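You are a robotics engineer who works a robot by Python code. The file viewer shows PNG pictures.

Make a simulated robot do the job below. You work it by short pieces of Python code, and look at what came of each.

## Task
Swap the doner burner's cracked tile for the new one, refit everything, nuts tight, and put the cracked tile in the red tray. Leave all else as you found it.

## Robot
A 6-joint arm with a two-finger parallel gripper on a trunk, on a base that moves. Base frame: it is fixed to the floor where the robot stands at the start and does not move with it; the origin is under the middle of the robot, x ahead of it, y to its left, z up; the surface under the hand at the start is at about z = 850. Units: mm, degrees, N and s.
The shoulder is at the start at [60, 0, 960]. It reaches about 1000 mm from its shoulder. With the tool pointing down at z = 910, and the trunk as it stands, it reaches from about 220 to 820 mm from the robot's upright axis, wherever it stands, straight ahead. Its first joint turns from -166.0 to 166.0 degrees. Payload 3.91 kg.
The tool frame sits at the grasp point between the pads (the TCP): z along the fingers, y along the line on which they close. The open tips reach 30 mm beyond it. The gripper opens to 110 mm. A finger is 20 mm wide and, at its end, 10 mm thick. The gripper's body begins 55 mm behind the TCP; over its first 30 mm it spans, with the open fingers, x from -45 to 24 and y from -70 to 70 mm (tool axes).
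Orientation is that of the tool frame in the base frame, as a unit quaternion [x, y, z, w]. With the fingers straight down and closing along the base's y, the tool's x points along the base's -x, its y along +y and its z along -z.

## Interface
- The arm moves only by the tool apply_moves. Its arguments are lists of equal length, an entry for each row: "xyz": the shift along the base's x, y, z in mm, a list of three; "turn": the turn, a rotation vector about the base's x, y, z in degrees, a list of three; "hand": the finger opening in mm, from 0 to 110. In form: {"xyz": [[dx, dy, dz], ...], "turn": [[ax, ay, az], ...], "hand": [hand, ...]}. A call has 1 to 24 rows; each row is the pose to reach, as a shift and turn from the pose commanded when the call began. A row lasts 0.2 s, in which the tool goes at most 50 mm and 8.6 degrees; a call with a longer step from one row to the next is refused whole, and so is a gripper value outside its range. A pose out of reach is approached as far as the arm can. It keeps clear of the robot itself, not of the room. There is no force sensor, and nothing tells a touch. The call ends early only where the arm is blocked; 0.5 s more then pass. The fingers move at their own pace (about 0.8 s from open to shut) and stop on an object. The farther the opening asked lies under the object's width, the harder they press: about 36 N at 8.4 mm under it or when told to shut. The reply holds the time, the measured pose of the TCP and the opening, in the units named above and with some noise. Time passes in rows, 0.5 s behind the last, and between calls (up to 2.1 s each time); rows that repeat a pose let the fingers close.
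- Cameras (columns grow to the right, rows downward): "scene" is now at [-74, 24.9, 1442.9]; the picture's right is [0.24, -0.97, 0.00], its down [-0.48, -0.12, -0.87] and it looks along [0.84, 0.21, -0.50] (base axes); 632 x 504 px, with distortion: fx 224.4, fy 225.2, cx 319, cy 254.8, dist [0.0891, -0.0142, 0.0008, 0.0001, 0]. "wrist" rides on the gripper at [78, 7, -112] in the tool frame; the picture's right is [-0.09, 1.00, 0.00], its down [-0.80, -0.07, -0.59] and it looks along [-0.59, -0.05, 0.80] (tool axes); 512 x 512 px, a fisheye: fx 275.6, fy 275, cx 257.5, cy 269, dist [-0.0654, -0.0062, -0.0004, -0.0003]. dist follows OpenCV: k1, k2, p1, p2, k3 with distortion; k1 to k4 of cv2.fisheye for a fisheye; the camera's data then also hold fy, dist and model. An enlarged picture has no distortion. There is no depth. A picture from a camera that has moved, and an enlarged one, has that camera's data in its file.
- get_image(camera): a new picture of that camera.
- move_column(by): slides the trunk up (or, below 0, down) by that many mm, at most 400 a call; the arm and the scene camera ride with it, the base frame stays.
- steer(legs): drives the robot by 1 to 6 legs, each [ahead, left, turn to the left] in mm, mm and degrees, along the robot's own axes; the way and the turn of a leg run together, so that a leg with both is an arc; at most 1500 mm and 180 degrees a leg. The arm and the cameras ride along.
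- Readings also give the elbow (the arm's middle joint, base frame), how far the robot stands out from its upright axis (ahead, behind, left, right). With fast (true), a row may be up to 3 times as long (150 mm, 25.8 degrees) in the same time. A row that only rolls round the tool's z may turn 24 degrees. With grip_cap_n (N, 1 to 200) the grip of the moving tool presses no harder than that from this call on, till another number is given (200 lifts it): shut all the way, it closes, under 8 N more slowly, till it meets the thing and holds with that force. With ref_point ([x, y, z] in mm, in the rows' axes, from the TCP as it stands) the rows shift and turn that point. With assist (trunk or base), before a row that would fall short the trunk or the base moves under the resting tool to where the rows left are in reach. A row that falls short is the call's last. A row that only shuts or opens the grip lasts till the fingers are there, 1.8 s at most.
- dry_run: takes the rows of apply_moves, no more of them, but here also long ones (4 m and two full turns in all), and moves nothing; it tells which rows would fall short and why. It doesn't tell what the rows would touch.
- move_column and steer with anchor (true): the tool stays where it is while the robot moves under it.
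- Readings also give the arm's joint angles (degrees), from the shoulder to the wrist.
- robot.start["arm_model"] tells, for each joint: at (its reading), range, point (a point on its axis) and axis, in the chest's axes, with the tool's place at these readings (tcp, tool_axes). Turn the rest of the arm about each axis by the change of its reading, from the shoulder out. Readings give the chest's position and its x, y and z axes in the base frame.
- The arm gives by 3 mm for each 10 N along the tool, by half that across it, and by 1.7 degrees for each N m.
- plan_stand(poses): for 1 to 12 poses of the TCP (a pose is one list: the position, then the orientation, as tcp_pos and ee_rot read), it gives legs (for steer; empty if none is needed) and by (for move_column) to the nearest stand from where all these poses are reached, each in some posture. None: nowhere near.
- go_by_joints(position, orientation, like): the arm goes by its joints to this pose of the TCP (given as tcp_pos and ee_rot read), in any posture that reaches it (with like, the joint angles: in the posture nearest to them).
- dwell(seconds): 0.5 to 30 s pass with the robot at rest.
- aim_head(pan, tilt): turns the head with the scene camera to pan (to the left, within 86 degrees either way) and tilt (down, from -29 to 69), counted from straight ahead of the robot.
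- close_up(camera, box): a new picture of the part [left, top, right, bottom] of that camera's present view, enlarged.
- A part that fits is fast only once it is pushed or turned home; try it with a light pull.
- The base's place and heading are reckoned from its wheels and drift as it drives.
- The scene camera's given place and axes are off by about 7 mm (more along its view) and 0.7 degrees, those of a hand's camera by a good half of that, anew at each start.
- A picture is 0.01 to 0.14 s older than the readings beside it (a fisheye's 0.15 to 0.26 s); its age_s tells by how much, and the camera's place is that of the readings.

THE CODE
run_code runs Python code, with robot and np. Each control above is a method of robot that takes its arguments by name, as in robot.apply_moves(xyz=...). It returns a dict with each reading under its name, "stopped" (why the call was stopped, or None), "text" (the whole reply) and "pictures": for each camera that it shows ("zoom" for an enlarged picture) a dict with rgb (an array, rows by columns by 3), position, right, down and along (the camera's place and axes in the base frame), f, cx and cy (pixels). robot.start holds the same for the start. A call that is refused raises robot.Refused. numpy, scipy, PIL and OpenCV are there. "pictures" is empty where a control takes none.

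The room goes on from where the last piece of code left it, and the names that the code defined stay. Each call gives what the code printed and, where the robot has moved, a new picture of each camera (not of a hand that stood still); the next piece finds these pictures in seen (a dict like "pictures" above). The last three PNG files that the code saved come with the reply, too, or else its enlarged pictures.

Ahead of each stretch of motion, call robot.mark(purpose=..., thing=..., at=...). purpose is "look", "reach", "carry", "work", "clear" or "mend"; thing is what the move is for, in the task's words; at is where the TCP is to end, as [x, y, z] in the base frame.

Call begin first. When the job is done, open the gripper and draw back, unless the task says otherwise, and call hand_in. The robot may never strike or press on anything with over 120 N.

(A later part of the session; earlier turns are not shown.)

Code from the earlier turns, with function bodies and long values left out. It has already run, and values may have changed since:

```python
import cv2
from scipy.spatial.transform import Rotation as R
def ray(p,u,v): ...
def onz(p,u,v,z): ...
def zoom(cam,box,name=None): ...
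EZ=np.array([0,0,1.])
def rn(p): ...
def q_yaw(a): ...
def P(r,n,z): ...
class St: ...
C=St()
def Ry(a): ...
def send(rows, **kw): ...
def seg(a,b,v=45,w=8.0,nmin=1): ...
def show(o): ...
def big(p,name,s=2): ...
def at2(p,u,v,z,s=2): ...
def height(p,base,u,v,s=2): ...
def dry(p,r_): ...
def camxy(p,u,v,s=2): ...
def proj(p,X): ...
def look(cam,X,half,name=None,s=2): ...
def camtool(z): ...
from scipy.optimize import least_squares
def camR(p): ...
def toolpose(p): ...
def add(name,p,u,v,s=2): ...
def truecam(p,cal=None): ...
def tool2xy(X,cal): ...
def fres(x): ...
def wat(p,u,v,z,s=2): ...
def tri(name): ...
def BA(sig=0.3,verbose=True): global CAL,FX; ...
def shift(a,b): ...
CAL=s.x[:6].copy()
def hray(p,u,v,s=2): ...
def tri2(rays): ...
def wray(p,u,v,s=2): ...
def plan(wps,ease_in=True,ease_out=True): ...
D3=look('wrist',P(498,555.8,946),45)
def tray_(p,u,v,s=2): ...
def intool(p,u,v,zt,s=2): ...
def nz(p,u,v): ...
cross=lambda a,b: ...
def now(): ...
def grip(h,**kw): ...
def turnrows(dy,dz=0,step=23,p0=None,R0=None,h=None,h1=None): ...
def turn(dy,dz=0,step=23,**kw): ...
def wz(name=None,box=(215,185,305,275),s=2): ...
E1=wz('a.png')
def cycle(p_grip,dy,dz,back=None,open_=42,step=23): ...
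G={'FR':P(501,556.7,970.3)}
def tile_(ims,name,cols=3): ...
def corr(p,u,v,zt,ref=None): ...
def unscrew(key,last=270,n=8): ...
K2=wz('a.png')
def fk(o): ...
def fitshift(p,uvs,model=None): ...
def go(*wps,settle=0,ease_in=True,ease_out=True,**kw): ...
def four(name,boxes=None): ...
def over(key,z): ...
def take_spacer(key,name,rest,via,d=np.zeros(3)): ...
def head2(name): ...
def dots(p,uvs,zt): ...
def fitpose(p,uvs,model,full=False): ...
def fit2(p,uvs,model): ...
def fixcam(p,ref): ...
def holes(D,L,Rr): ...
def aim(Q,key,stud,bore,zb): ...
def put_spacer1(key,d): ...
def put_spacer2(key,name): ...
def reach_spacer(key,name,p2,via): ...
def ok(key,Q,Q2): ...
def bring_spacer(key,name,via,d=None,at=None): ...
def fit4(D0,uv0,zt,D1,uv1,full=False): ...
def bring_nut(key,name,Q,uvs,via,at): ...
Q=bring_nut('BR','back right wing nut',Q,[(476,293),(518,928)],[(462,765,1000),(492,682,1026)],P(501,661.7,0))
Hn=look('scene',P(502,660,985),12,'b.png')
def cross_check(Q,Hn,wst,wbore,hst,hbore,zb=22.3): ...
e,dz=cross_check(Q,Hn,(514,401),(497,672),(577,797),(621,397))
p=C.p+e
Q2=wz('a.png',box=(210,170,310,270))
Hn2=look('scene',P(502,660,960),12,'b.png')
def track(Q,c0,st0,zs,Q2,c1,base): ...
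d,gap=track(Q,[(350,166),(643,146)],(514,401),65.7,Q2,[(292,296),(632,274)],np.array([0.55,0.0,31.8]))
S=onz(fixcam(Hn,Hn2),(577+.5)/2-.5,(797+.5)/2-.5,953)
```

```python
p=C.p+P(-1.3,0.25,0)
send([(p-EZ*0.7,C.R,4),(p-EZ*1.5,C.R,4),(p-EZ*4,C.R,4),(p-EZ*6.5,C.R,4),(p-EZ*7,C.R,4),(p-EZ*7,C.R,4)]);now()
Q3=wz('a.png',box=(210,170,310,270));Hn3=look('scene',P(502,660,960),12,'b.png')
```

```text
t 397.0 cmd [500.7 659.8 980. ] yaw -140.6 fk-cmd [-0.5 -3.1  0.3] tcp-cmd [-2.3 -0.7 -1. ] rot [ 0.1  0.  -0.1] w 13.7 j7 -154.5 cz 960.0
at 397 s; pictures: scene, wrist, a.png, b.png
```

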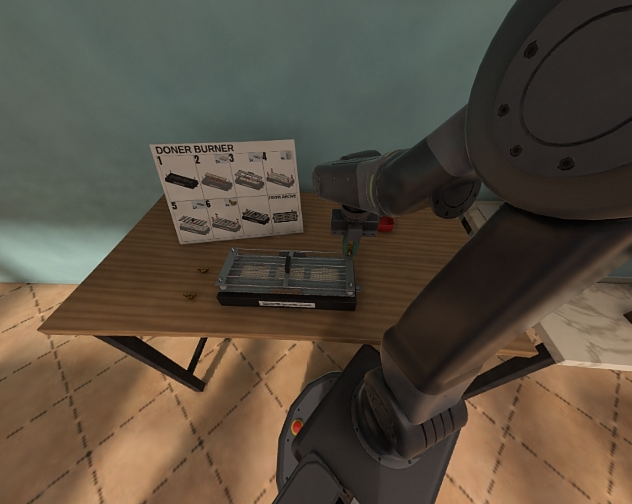

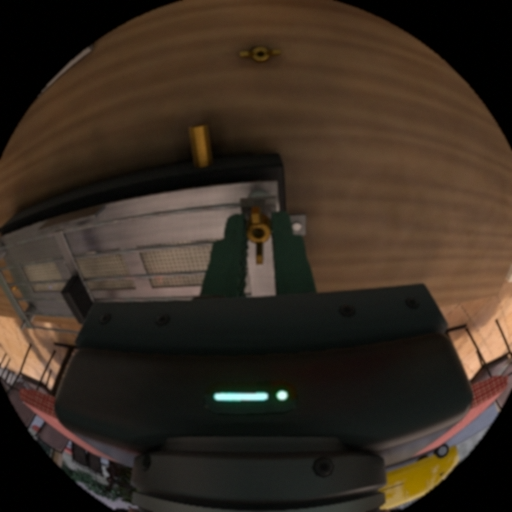

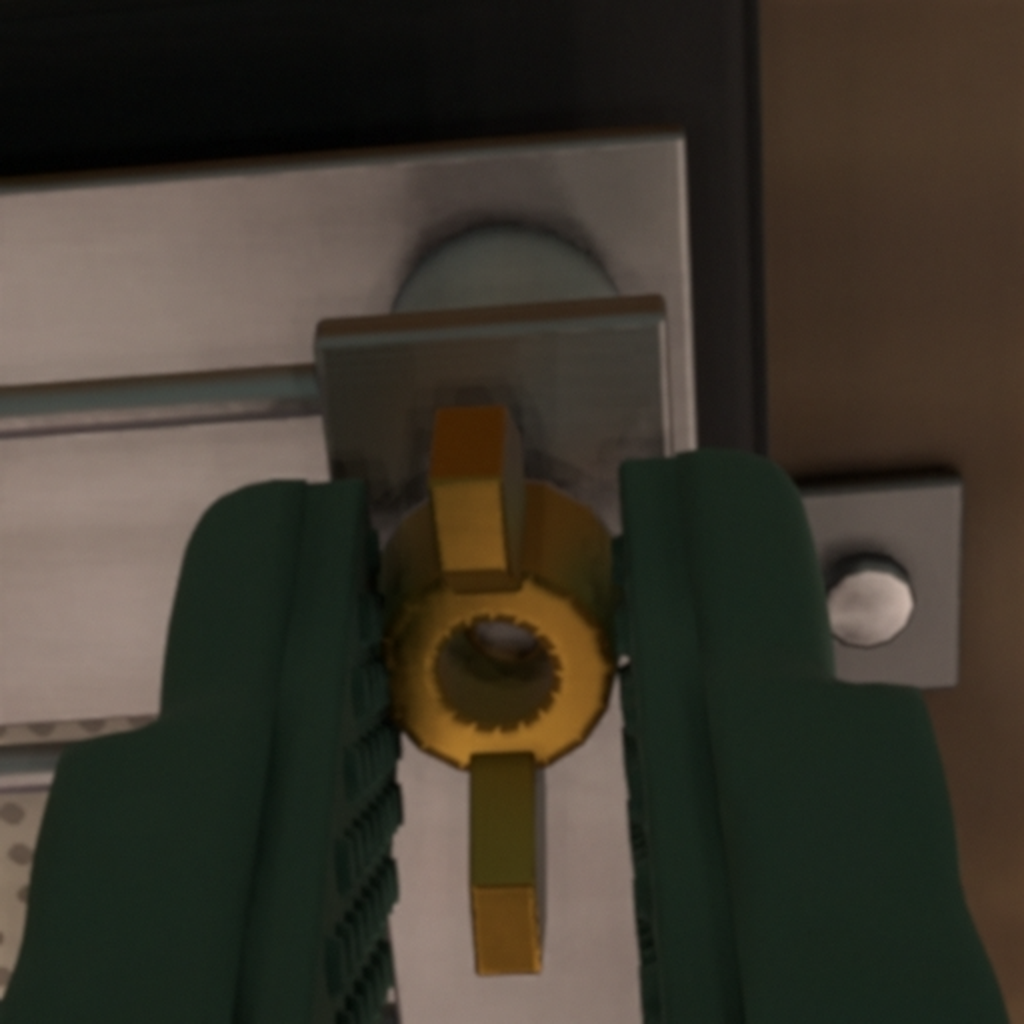

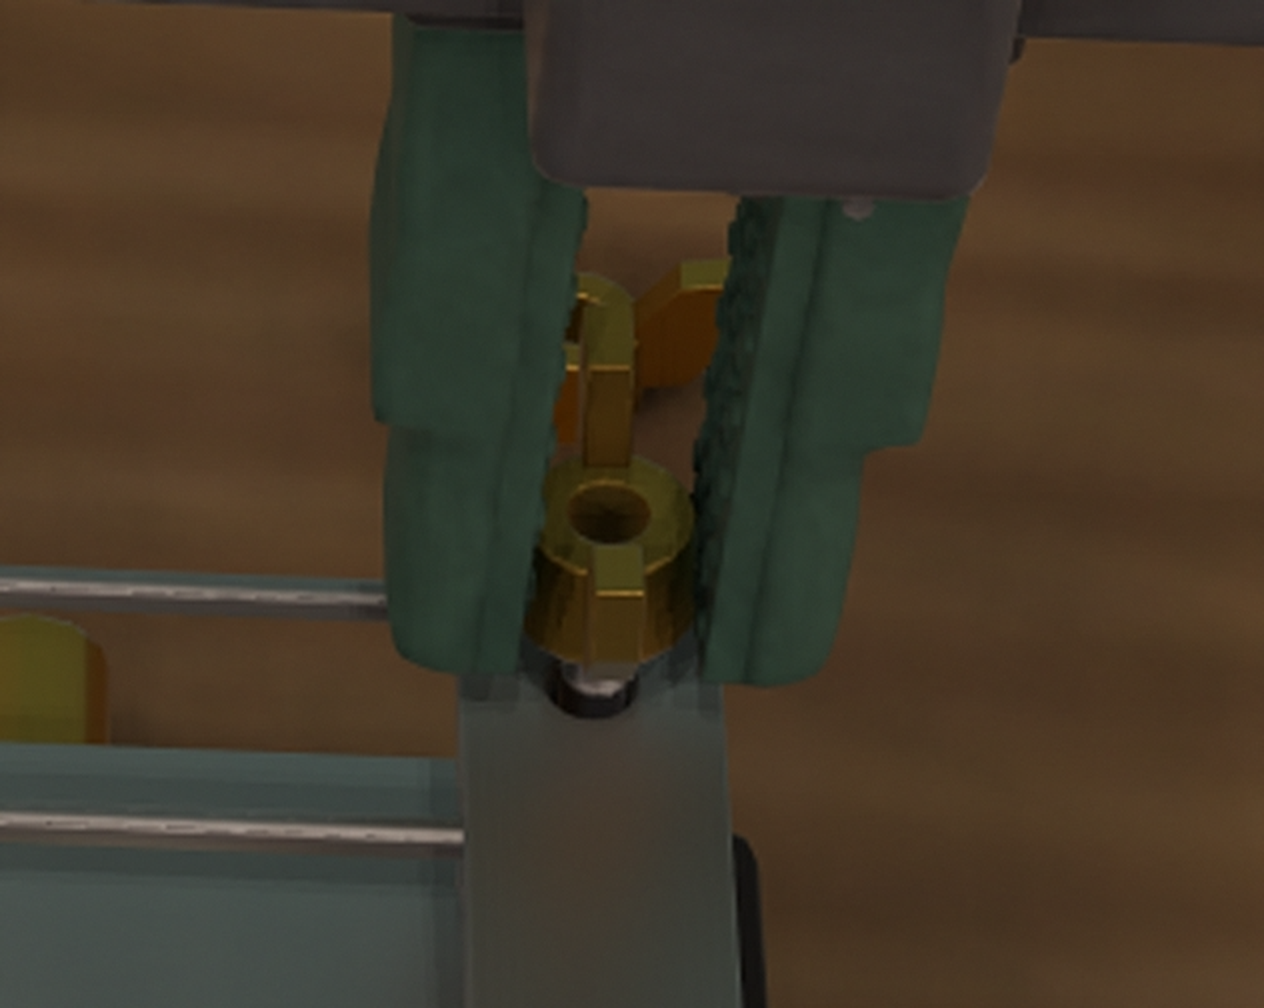

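```python
BN=(235,205,285,255)
robot.mark(purpose='work',thing='back right wing nut',at=G['BR'].tolist())
p=C.p.copy();p[2]=972.3
go(dict(p=p,v=4));U0=wz(box=BN)
def first_turn(key,z1):
    g=G[key].copy();g[2]=z1;p0=C.p.copy();rows=turnrows(-270,0,22);n=len(rows)
    rows=[(np.r_[(p0+(g-p0)*min(1,(i+1)/5))[:2],p0[2]+(z1-p0[2])*(i+1)/n],r_,h) for i,(_,r_,h) in enumerate(rows)]
    send(rows+[rows[-1]],fast=True);now()
G['BR']=P(501.2,661.0,970.3)
first_turn('BR',971.6);U1=wz(box=BN)
tile_([U0['rgb'],U1['rgb']],'a.png',2)
```

```text
t 398.1 cmd [500.7 659.8 972.3] yaw -140.6 fk-cmd [ 0.3 -2.5  2.4] tcp-cmd [-1.7 -1.   2.1] rot [ 0.2  0.1 -0.1] w 13.6 j7 -154.7 cz 960.0 
t 401.4 cmd [501.2 661.  971.6] yaw -50.6 fk-cmd [-0.3 -2.5  2.4] tcp-cmd [-1.5 -1.6  1.5] rot [-0.2 -0.2  0.3] w 13.6 j7 115.2 cz 960.0
at 401 s; pictures: scene, wrist, a.png
```

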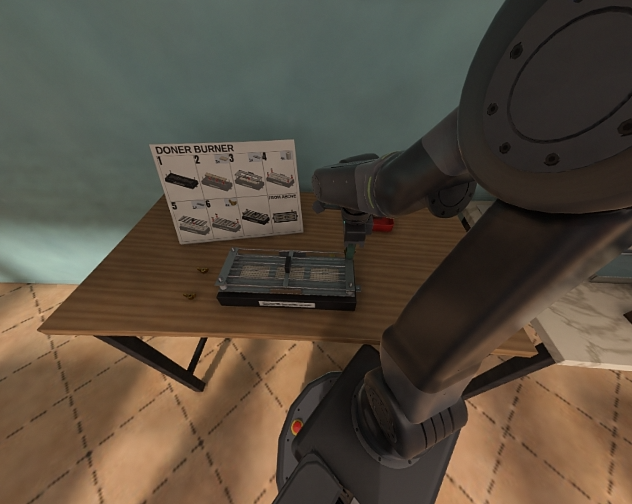

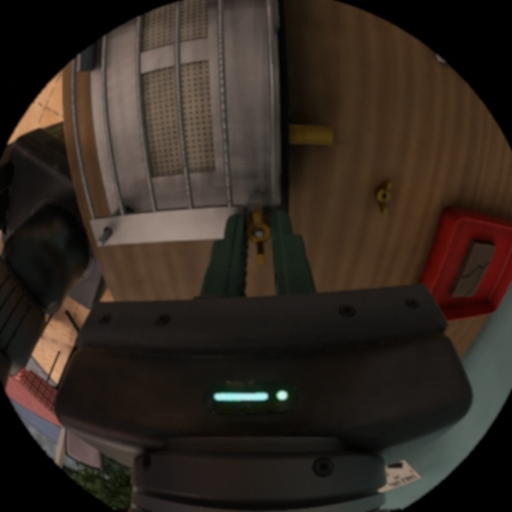

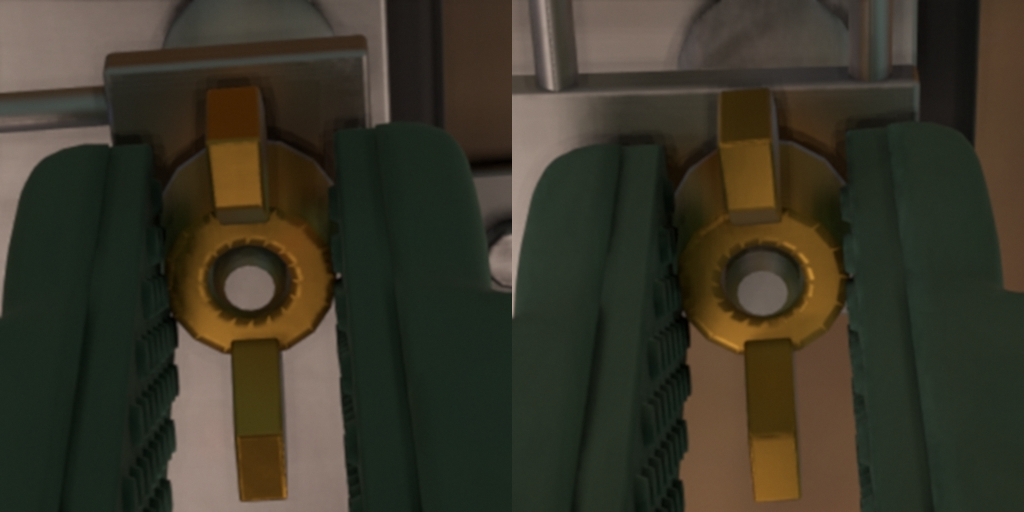

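```python
def wingang(p):
    hsv=cv2.cvtColor(p['rgb'],cv2.COLOR_RGB2HSV);m=(hsv[...,1]>190)&(hsv[...,0]>10)&(hsv[...,0]<32)&(hsv[...,2]>30)
    m=cv2.morphologyEx(m.astype(np.uint8),cv2.MORPH_OPEN,np.ones((5,5)))>0;y,x=np.nonzero(m);c=np.cov(x,y)
    return round(float(np.degrees(0.5*np.arctan2(2*c[0,1],c[1,1]-c[0,0]))),1)
print(wingang(U0),wingang(U1))
def rundown(key,n=6,h=3.35):
    ims=[]
    for i in range(n):
        cycle(G[key]+EZ*(h-0.3),-180,-0.6);h-=0.5
        q=wz(box=BN);ims.append(q['rgb']);a=wingang(q);print('  wing',a)
        if abs(a-3)>8 or C.last['stopped']: print('slip');break
    tile_(ims,'a.png',3)
rundown('BR')
```

```text
3.2 6.0
t 407.2 cmd [501.2 661.  972.7] yaw -50.6 fk-cmd [-0.7 -3.2  0.5] tcp-cmd [-2.  -0.5  0.6] rot [-0.1  0.  -0.2] w 13.7 j7 115.5 cz 960.0 
  wing 6.0
t 412.8 cmd [501.2 661.  972.2] yaw -50.6 fk-cmd [-1.2 -3.   0.7] tcp-cmd [-2.9 -0.6 -0.8] rot [ 0.1  0.2 -0.1] w 13.7 j7 115.1 cz 960.0 
  wing 6.2
t 418.8 cmd [501.2 661.  971.7] yaw -50.6 fk-cmd [-0.8 -2.9  0.9] tcp-cmd [-2.9 -0.7 -0.5] rot [ 0.   0.  -0.2] w 13.7 j7 115.4 cz 960.0 
  wing 6.3
t 424.4 cmd [501.2 661.  971.2] yaw -50.6 fk-cmd [-0.8 -2.2  0. ] tcp-cmd [-1.8 -0.1 -0.4] rot [-0.1  0.2 -0.2] w 13.7 j7 115.3 cz 960.0 
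  wing 6.5
t 430.2 cmd [501.2 661.  970.7] yaw -50.6 fk-cmd [-0.5 -2.9  0.7] tcp-cmd [-2.1 -0.2 -0.1] rot [-0.1  0.  -0.3] w 13.7 j7 115.5 cz 960.0 
  wing 6.4
t 435.8 cmd [501.2 661.  970.2] yaw -50.6 fk-cmd [-0.9 -2.8 -0. ] tcp-cmd [-2.4 -0.4 -0.4] rot [0.2 0.1 0.2] w 13.8 j7 115.0 cz 960.0 
  wing 6.6
at 436 s; pictures: scene, wrist, a.png
```

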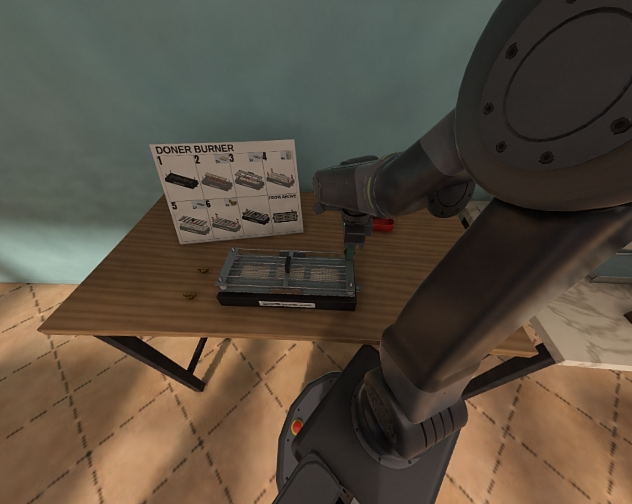

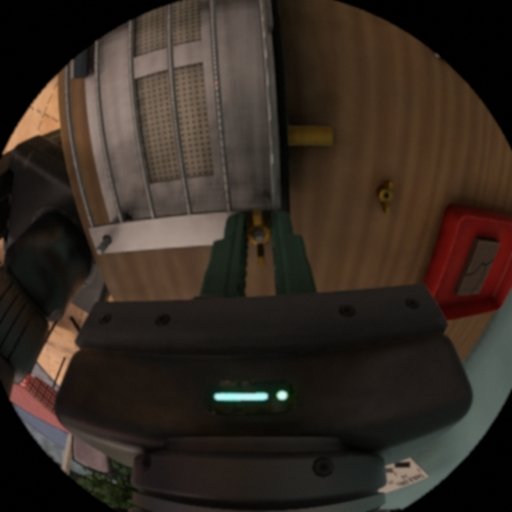

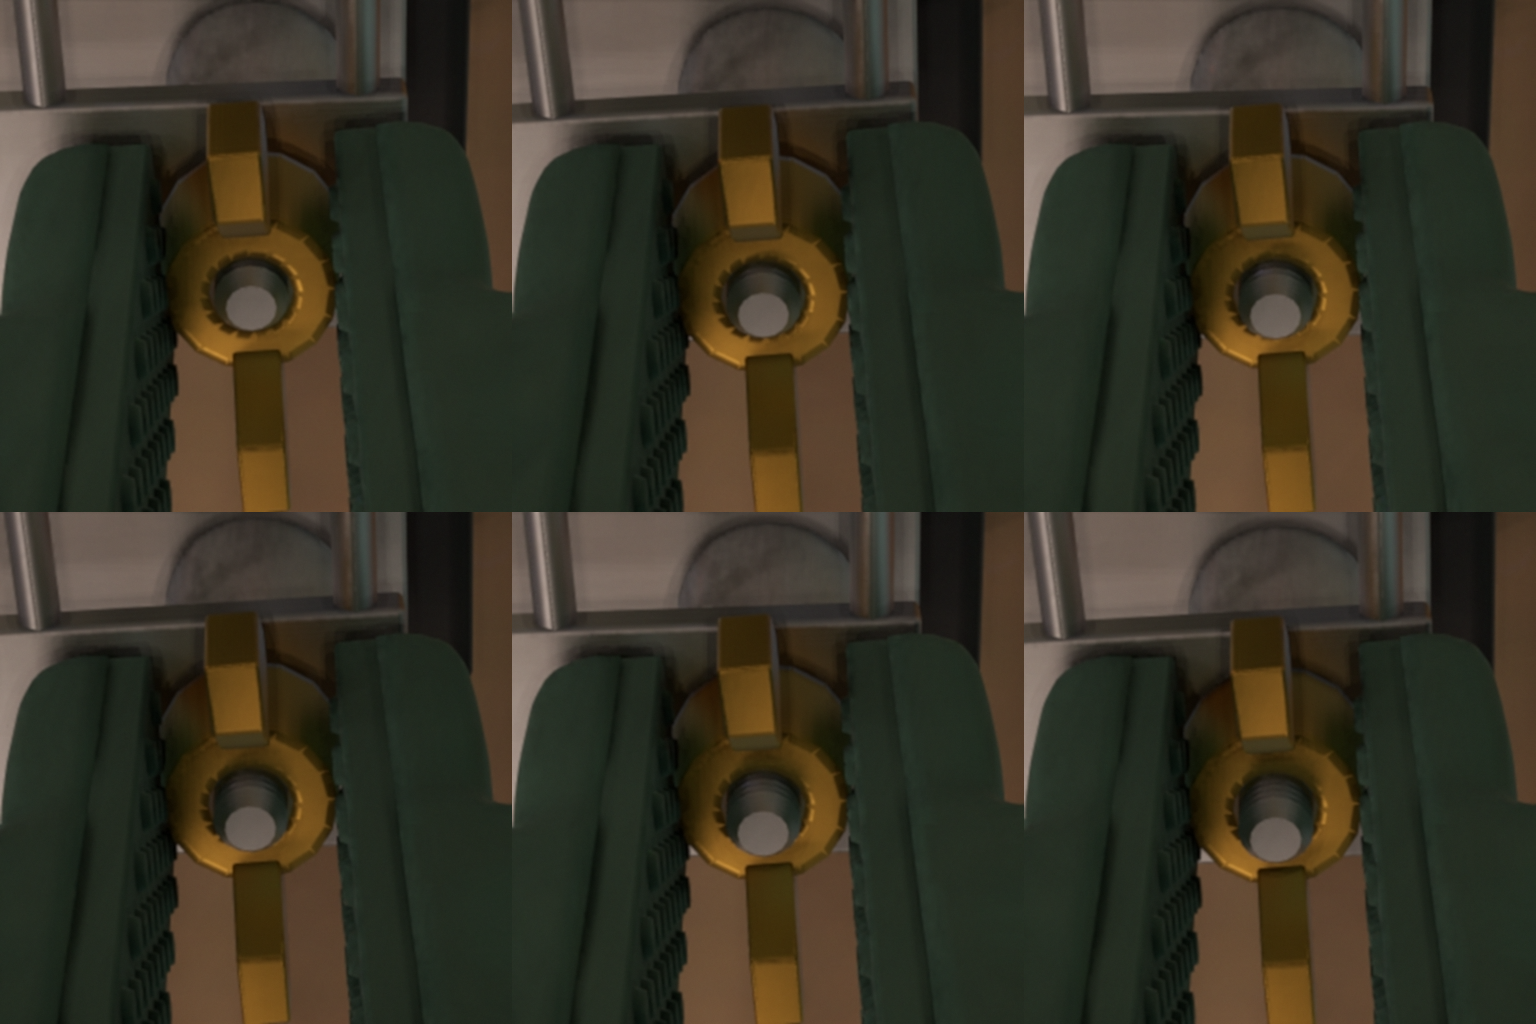

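```python
ims=[];cycle(G['BR']+EZ*0.9,-90,-0.3,back=180)
q=wz(box=BN);ims.append(q['rgb']);a0=wingang(q);print('wing',a0)
for i in range(5):
    send([(C.p,R.from_euler('z',-t,degrees=True)*C.R,4) for t in (12,24,25,25)]);now()
    q=wz(box=BN);ims.append(q['rgb']);a=wingang(q);print('wing',a)
    if abs(a-a0)>7 or C.last['width']>14.3 or C.last['stopped']: break
tile_(ims,'a.png',3)
```

```text
t 440.6 cmd [501.2 661.  970.9] yaw 39.4 fk-cmd [-0.9 -3.2  0.6] tcp-cmd [-2.5 -1.4 -0.2] rot [-0.3  0.  -0.4] w 13.4 j7 25.7 cz 960.0 
wing 2.1
t 441.4 cmd [501.2 661.  970.9] yaw 14.4 fk-cmd [-0.7 -3.6  0.2] tcp-cmd [-2.7 -1.2 -0.3] rot [-0.2  0.4 -0. ] w 13.4 j7 49.9 cz 960.0 
wing -4.2
t 442.4 cmd [501.2 661.  970.9] yaw -10.6 fk-cmd [-1.5 -3.1  0.2] tcp-cmd [-2.3 -0.3 -0.2] rot [-0.1  0.4  0.2] w 13.4 j7 74.9 cz 960.0 
wing 3.6
t 443.3 cmd [501.2 661.  970.9] yaw -35.6 fk-cmd [-1.  -2.8  0.5] tcp-cmd [-2.4  0.1 -0.2] rot [ 0.   0.5 -0. ] w 13.4 j7 99.8 cz 960.0 
wing 4.9
t 444.2 cmd [501.2 661.  970.9] yaw -60.6 fk-cmd [-1.1 -2.4  0.3] tcp-cmd [-2.5  0.3 -0.2] rot [ 0.1  0.1 -0.1] w 13.4 j7 125.2 cz 959.9 
wing 8.1
t 445.1 cmd [501.2 661.  970.9] yaw -85.6 fk-cmd [-0.6 -2.7  0.5] tcp-cmd [-1.5 -1.3 -0.7] rot [ 0.2  0.  -0.1] w 13.4 j7 150.2 cz 959.9 
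wing 6.9
at 445 s; pictures: scene, wrist, a.png
```

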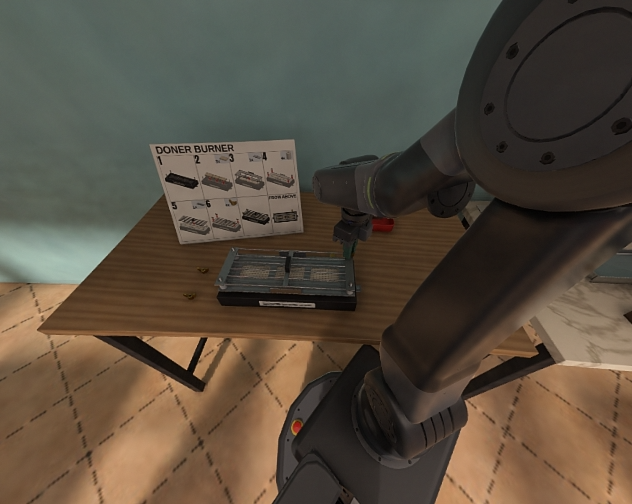

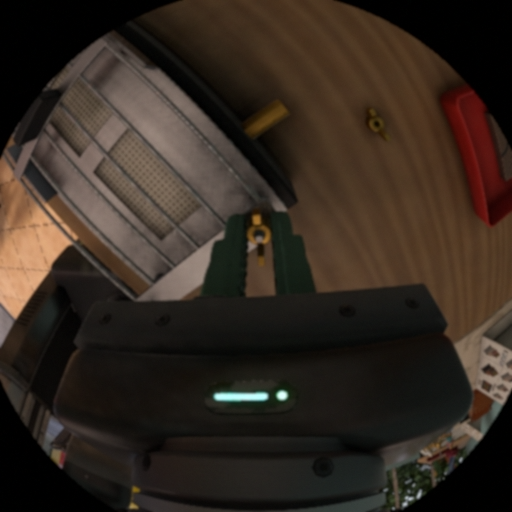

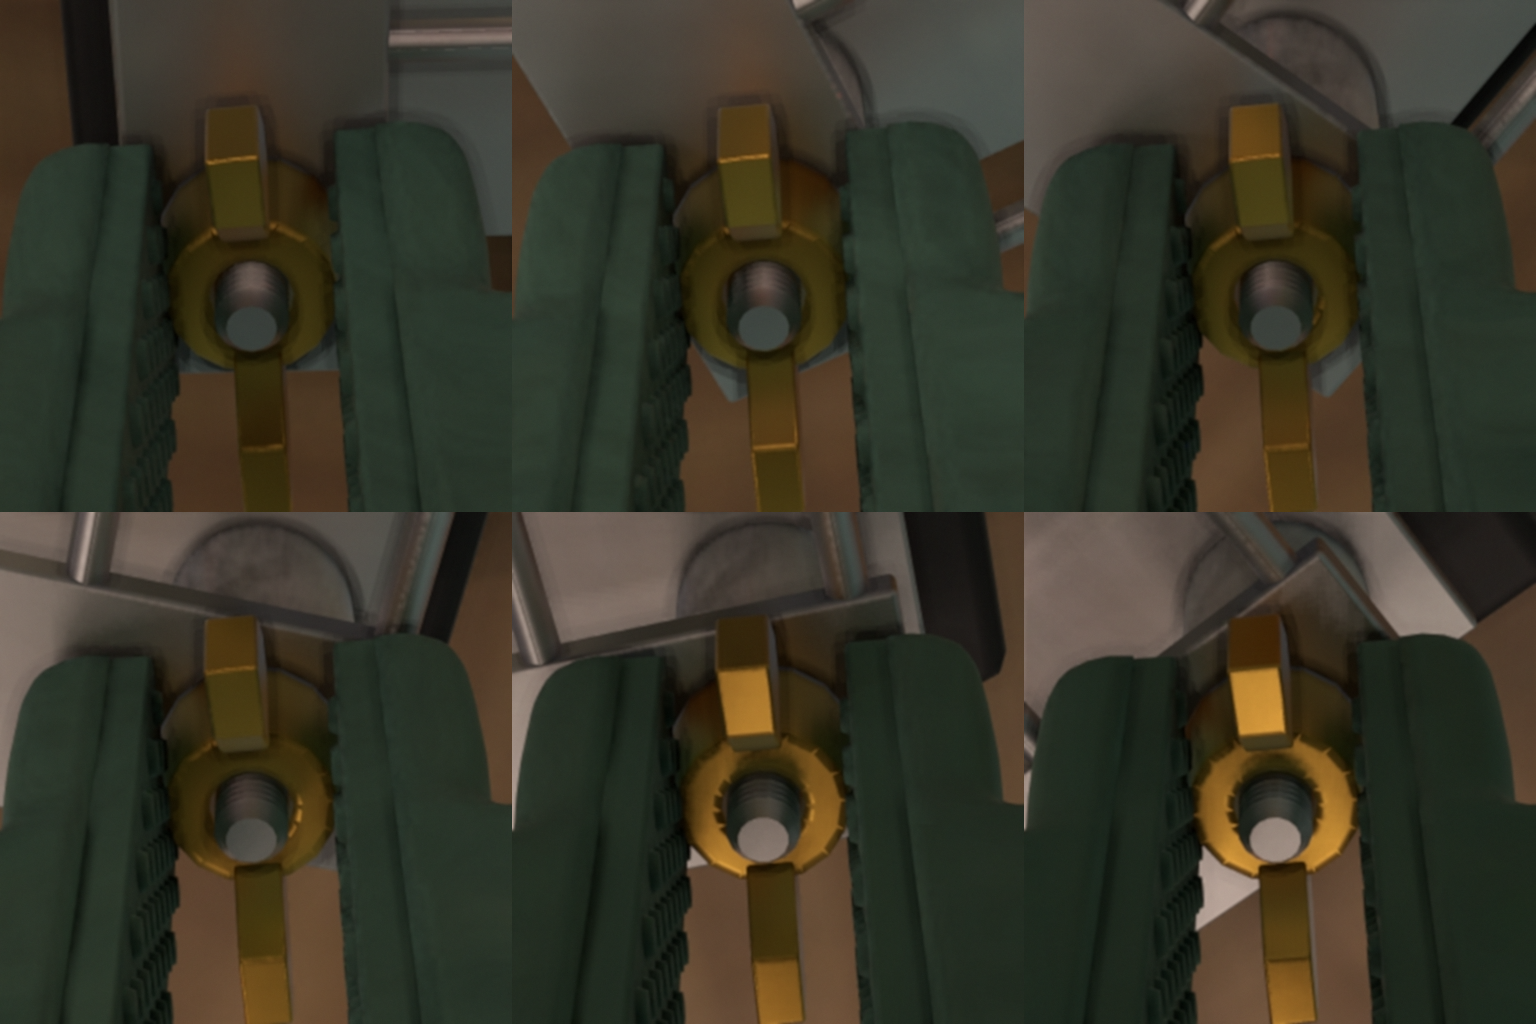

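```python
Qn=wz();a=cv2.resize(E1['rgb'][130:400,130:380],None,fx=3,fy=3,interpolation=cv2.INTER_CUBIC);b=cv2.resize(Qn['rgb'][130:400,130:380],None,fx=3,fy=3,interpolation=cv2.INTER_CUBIC)
tile_([a,b],'a.png',2);print(E1['f'],Qn['f'],q['f'])
Hn=look('scene',P(502,660,945),12,'b.png')
```

```text
1490.0 1490.0 1910.0
at 445 s; pictures: a.png, b.png
```

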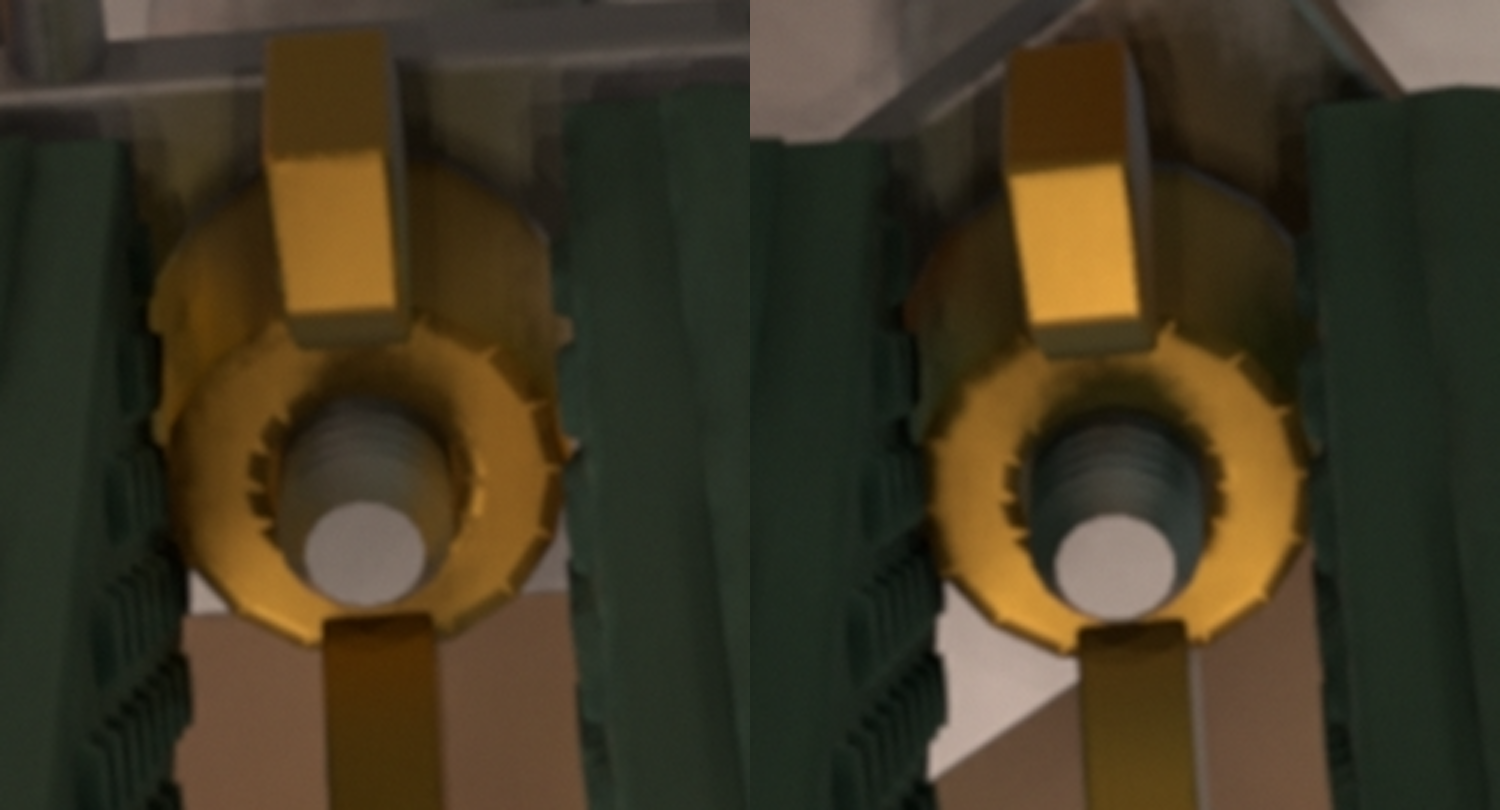

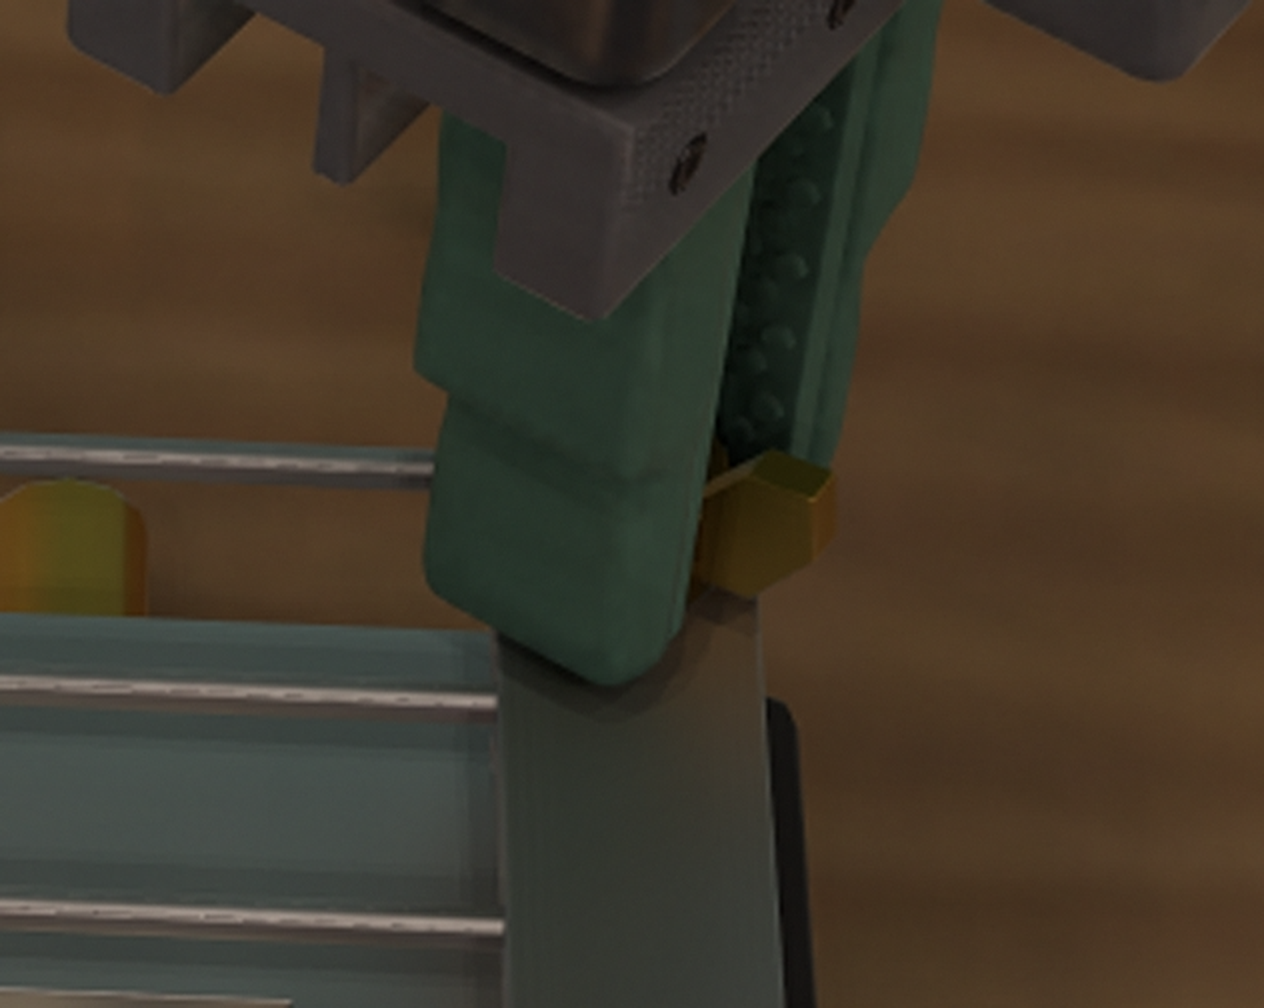

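```python
def wingang(p):
    rgb=p['rgb'].astype(float);hsv=cv2.cvtColor(p['rgb'],cv2.COLOR_RGB2HSV)
    m=(hsv[...,1]>175)&(rgb[...,0]>rgb[...,1]*0.98)&(rgb[...,0]>30)
    m=cv2.morphologyEx(m.astype(np.uint8),cv2.MORPH_OPEN,np.ones((7,7)))>0
    xs=[]
    for v0,v1 in ((400,440),(460,500)):
        y,x=np.nonzero(m[v0:v1]);xs.append(np.median(x) if len(x)>50 else np.nan)
    return round(float(np.degrees(np.arctan2(xs[1]-251,480-290))),1)
print([wingang({'rgb':im}) for im in ims])
def snug(key,first,steps,dz=0.6,da=5):
    ims=[];cycle(G[key]+EZ*dz,-first,-0.1,back=180,step=15)
    q=wz(box=BN);ims.append(q['rgb']);a=wingang(q);print('wing',a)
    for i in range(steps):
        if a>AREF+da or C.last['width']>14.3 or C.last['stopped'] or C.last['joint angles'][6]>143: break
        send([(C.p,R.from_euler('z',-t,degrees=True)*C.R,4) for t in (10,19,20,20)]);now()
        q=wz(box=BN);ims.append(q['rgb']);a=wingang(q);print('wing',a)
    tile_(ims,'a.png',3)
AREF=wingang({'rgb':ims[-1]})
snug('BR',20,5)
```

```text
[4.2, 4.5, 4.5, 4.2, 4.5, 4.5]
t 449.4 cmd [501.2 661.  970.8] yaw 74.4 fk-cmd [-0.4 -3.   0.5] tcp-cmd [-1.  -1.5 -0.6] rot [0.  0.2 0.1] w 13.4 j7 -10.2 cz 959.9 
wing 11.3
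at 449 s; pictures: scene, wrist, a.png
```

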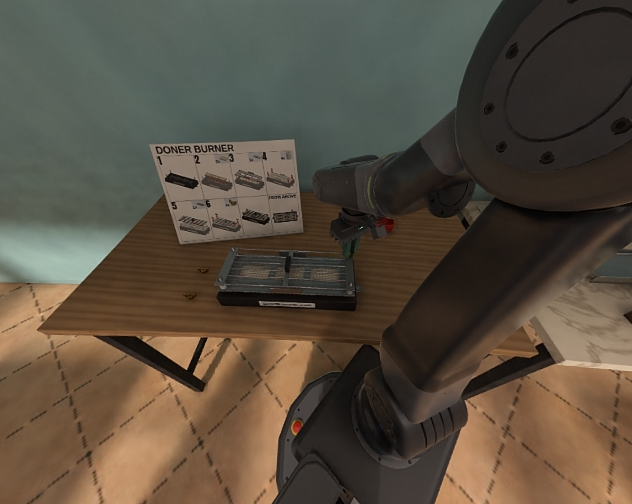

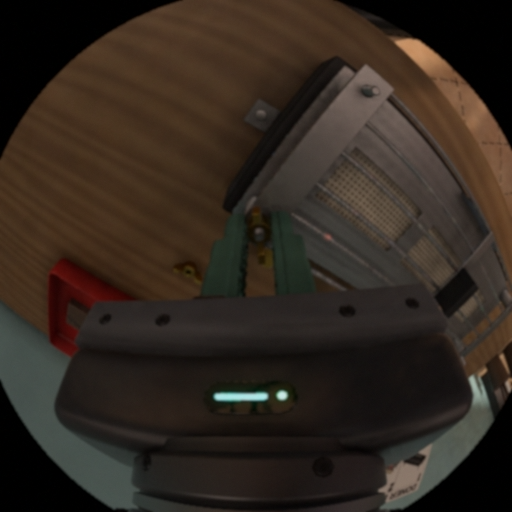

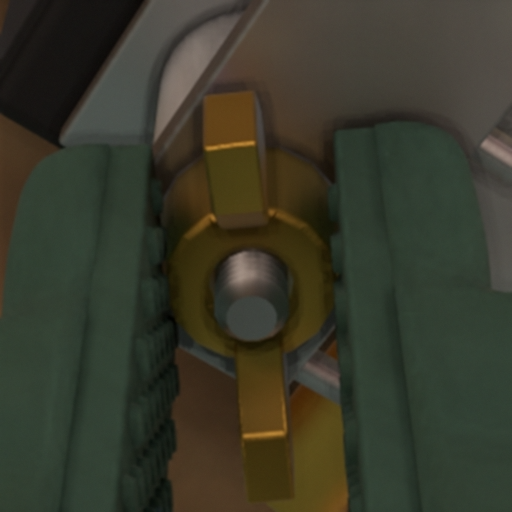

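```python
def wings(p):
    rgb=p['rgb'].astype(float);hsv=cv2.cvtColor(p['rgb'],cv2.COLOR_RGB2HSV)
    m=(hsv[...,1]>175)&(rgb[...,0]>rgb[...,1]*0.98)&(rgb[...,0]>30)
    m=cv2.morphologyEx(m.astype(np.uint8),cv2.MORPH_OPEN,np.ones((7,7)))>0
    out=[]
    for v0,v1 in ((112,140),(455,490)):
        y,x=np.nonzero(m[v0:v1,150:340]);out.append(np.median(x)+150 if len(x)>50 else np.nan)
    return np.round([np.degrees(np.arctan2(251-out[0],290-126)),np.degrees(np.arctan2(out[1]-251,472-290))],1)
def creep(steps,st=20,da=4,ims=None):
    ims=[] if ims is None else ims
    q=wz(box=BN);ims.append(q['rgb']);a0=wings(q);print('wings',a0)
    for i in range(steps):
        if C.last['joint angles'][6]>166-st: break
        send([(C.p,R.from_euler('z',-t*st,degrees=True)*C.R,4) for t in (.5,.95,1,1)]);now()
        q=wz(box=BN);ims.append(q['rgb']);a=wings(q);print('wings',a)
        if np.nanmin(a-WREF)>da or C.last['width']>14.3 or C.last['stopped']: break
    tile_(ims,'a.png',3)
WREF=np.array([7.,5.])
creep(5)
```

```text
wings [ 7.3 11.8]
t 450.2 cmd [501.2 661.  970.8] yaw 54.4 fk-cmd [-1.2 -3.2  0.3] tcp-cmd [-1.1 -1.6 -0.6] rot [-0.1 -0.1  0.1] w 13.4 j7 10.3 cz 959.9 
wings [8.3 5.3]
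t 451.2 cmd [501.2 661.  970.8] yaw 34.4 fk-cmd [-0.9 -3.   0.4] tcp-cmd [-1.1 -1.6 -0.6] rot [-0.1 -0.4 -0.2] w 13.4 j7 30.7 cz 959.8 
wings [nan  5.]
t 452.1 cmd [501.2 661.  970.8] yaw 14.4 fk-cmd [-0.9 -2.3  0.2] tcp-cmd [-1.  -1.5 -0.7] rot [-0.2  0.1 -0.1] w 13.4 j7 50.4 cz 959.7 
wings [8. 5.]
t 453.0 cmd [501.2 661.  970.8] yaw -5.6 fk-cmd [-0.9 -2.2  0.5] tcp-cmd [-2.6 -0.9 -0.4] rot [-0.2  0.2 -0.1] w 13.4 j7 70.2 cz 959.6 
wings [8. 5.]
t 453.9 cmd [501.2 661.  970.8] yaw -25.6 fk-cmd [-0.4 -2.6 -0.1] tcp-cmd [-2.5 -0.9 -0.4] rot [-0.1  0.2 -0.2] w 13.4 j7 90.1 cz 959.6 
wings [8.  5.3]
at 454 s; pictures: scene, wrist, a.png
```

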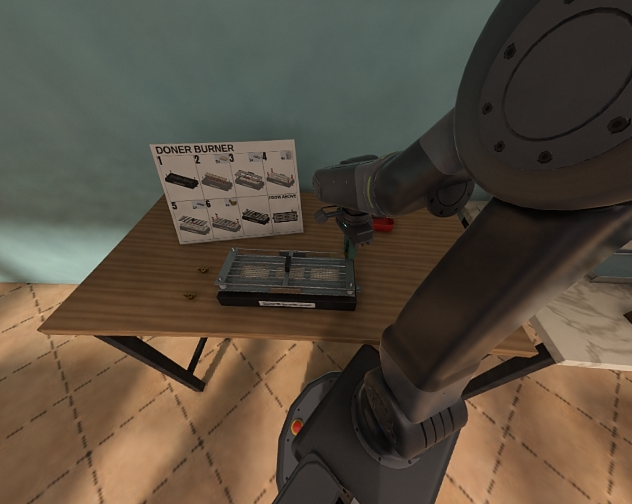

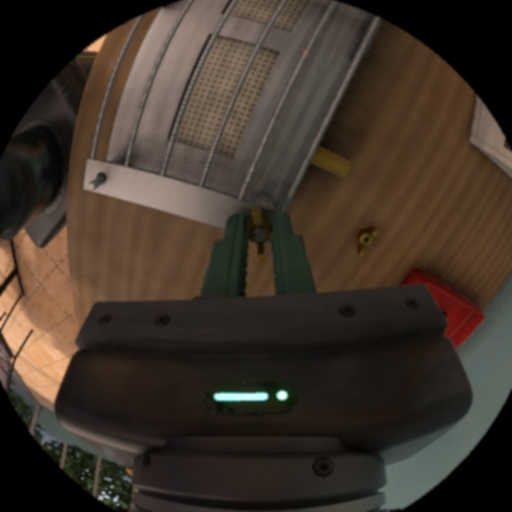

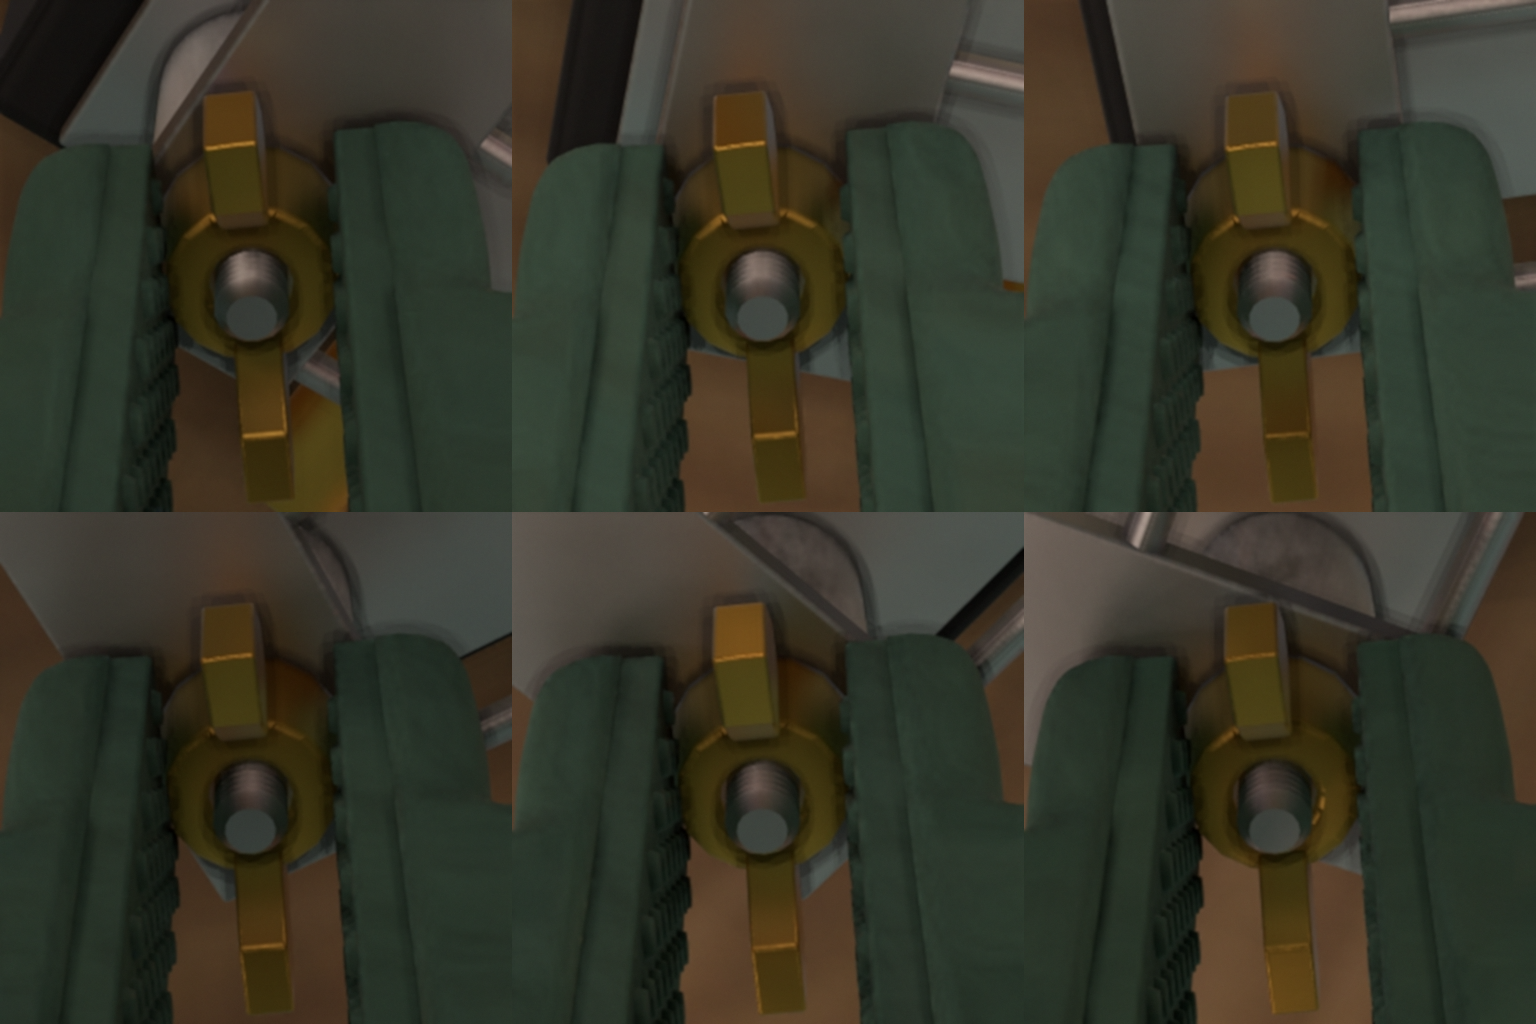

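```python
import inspect
print(C.p, rn(C.p), C.h)
print({k:v for k,v in C.last.items() if k not in ('pictures','text')})
```

```text
[828.9038253   32.26280219 970.8       ] [501.2 661.  970.8] 4
{'stopped': None, 'time': 453.9, 'tcp_pos': [826.6, 33.6, 970.4], 'ee_rot': [0.223, 0.975, -0.001, -0.002], 'width': 13.4, 'joint angles': [-64.5, 13.2, 0.0, 105.1, 0.2, 61.9, 90.1], 'elbow': [642.1, -206.4, 1388.9], "joints allow a turn about the tool's z of": [80.0, -260.0], 'trunk travel left (down, up)': [-375.0, 165.0], 'robot x, y, heading': [563.1, -251.0, 0.1], 'stands out': [314.0, 280.0, 365.0, 280.0], 'chest position': [561.9, -246.7, 959.6], 'chest axes': [[1.0, -0.0003, 0.0002], [0.0003, 1.0, -0.0009], [-0.0002, 0.0009, 1.0]], 'head pan, tilt': [42.0, 48.0]}
at 454 s; pictures: none, as the robot has not moved
```

```python
q=wz('a.png')
big(E1,'b.png')
z=look('scene',P(501,661,945),16,'c.png')
print(q['rgb'].shape,E1['rgb'].shape)
```

```text
(512, 512, 3) (512, 512, 3)
at 454 s; pictures: a.png, b.png, c.png
```

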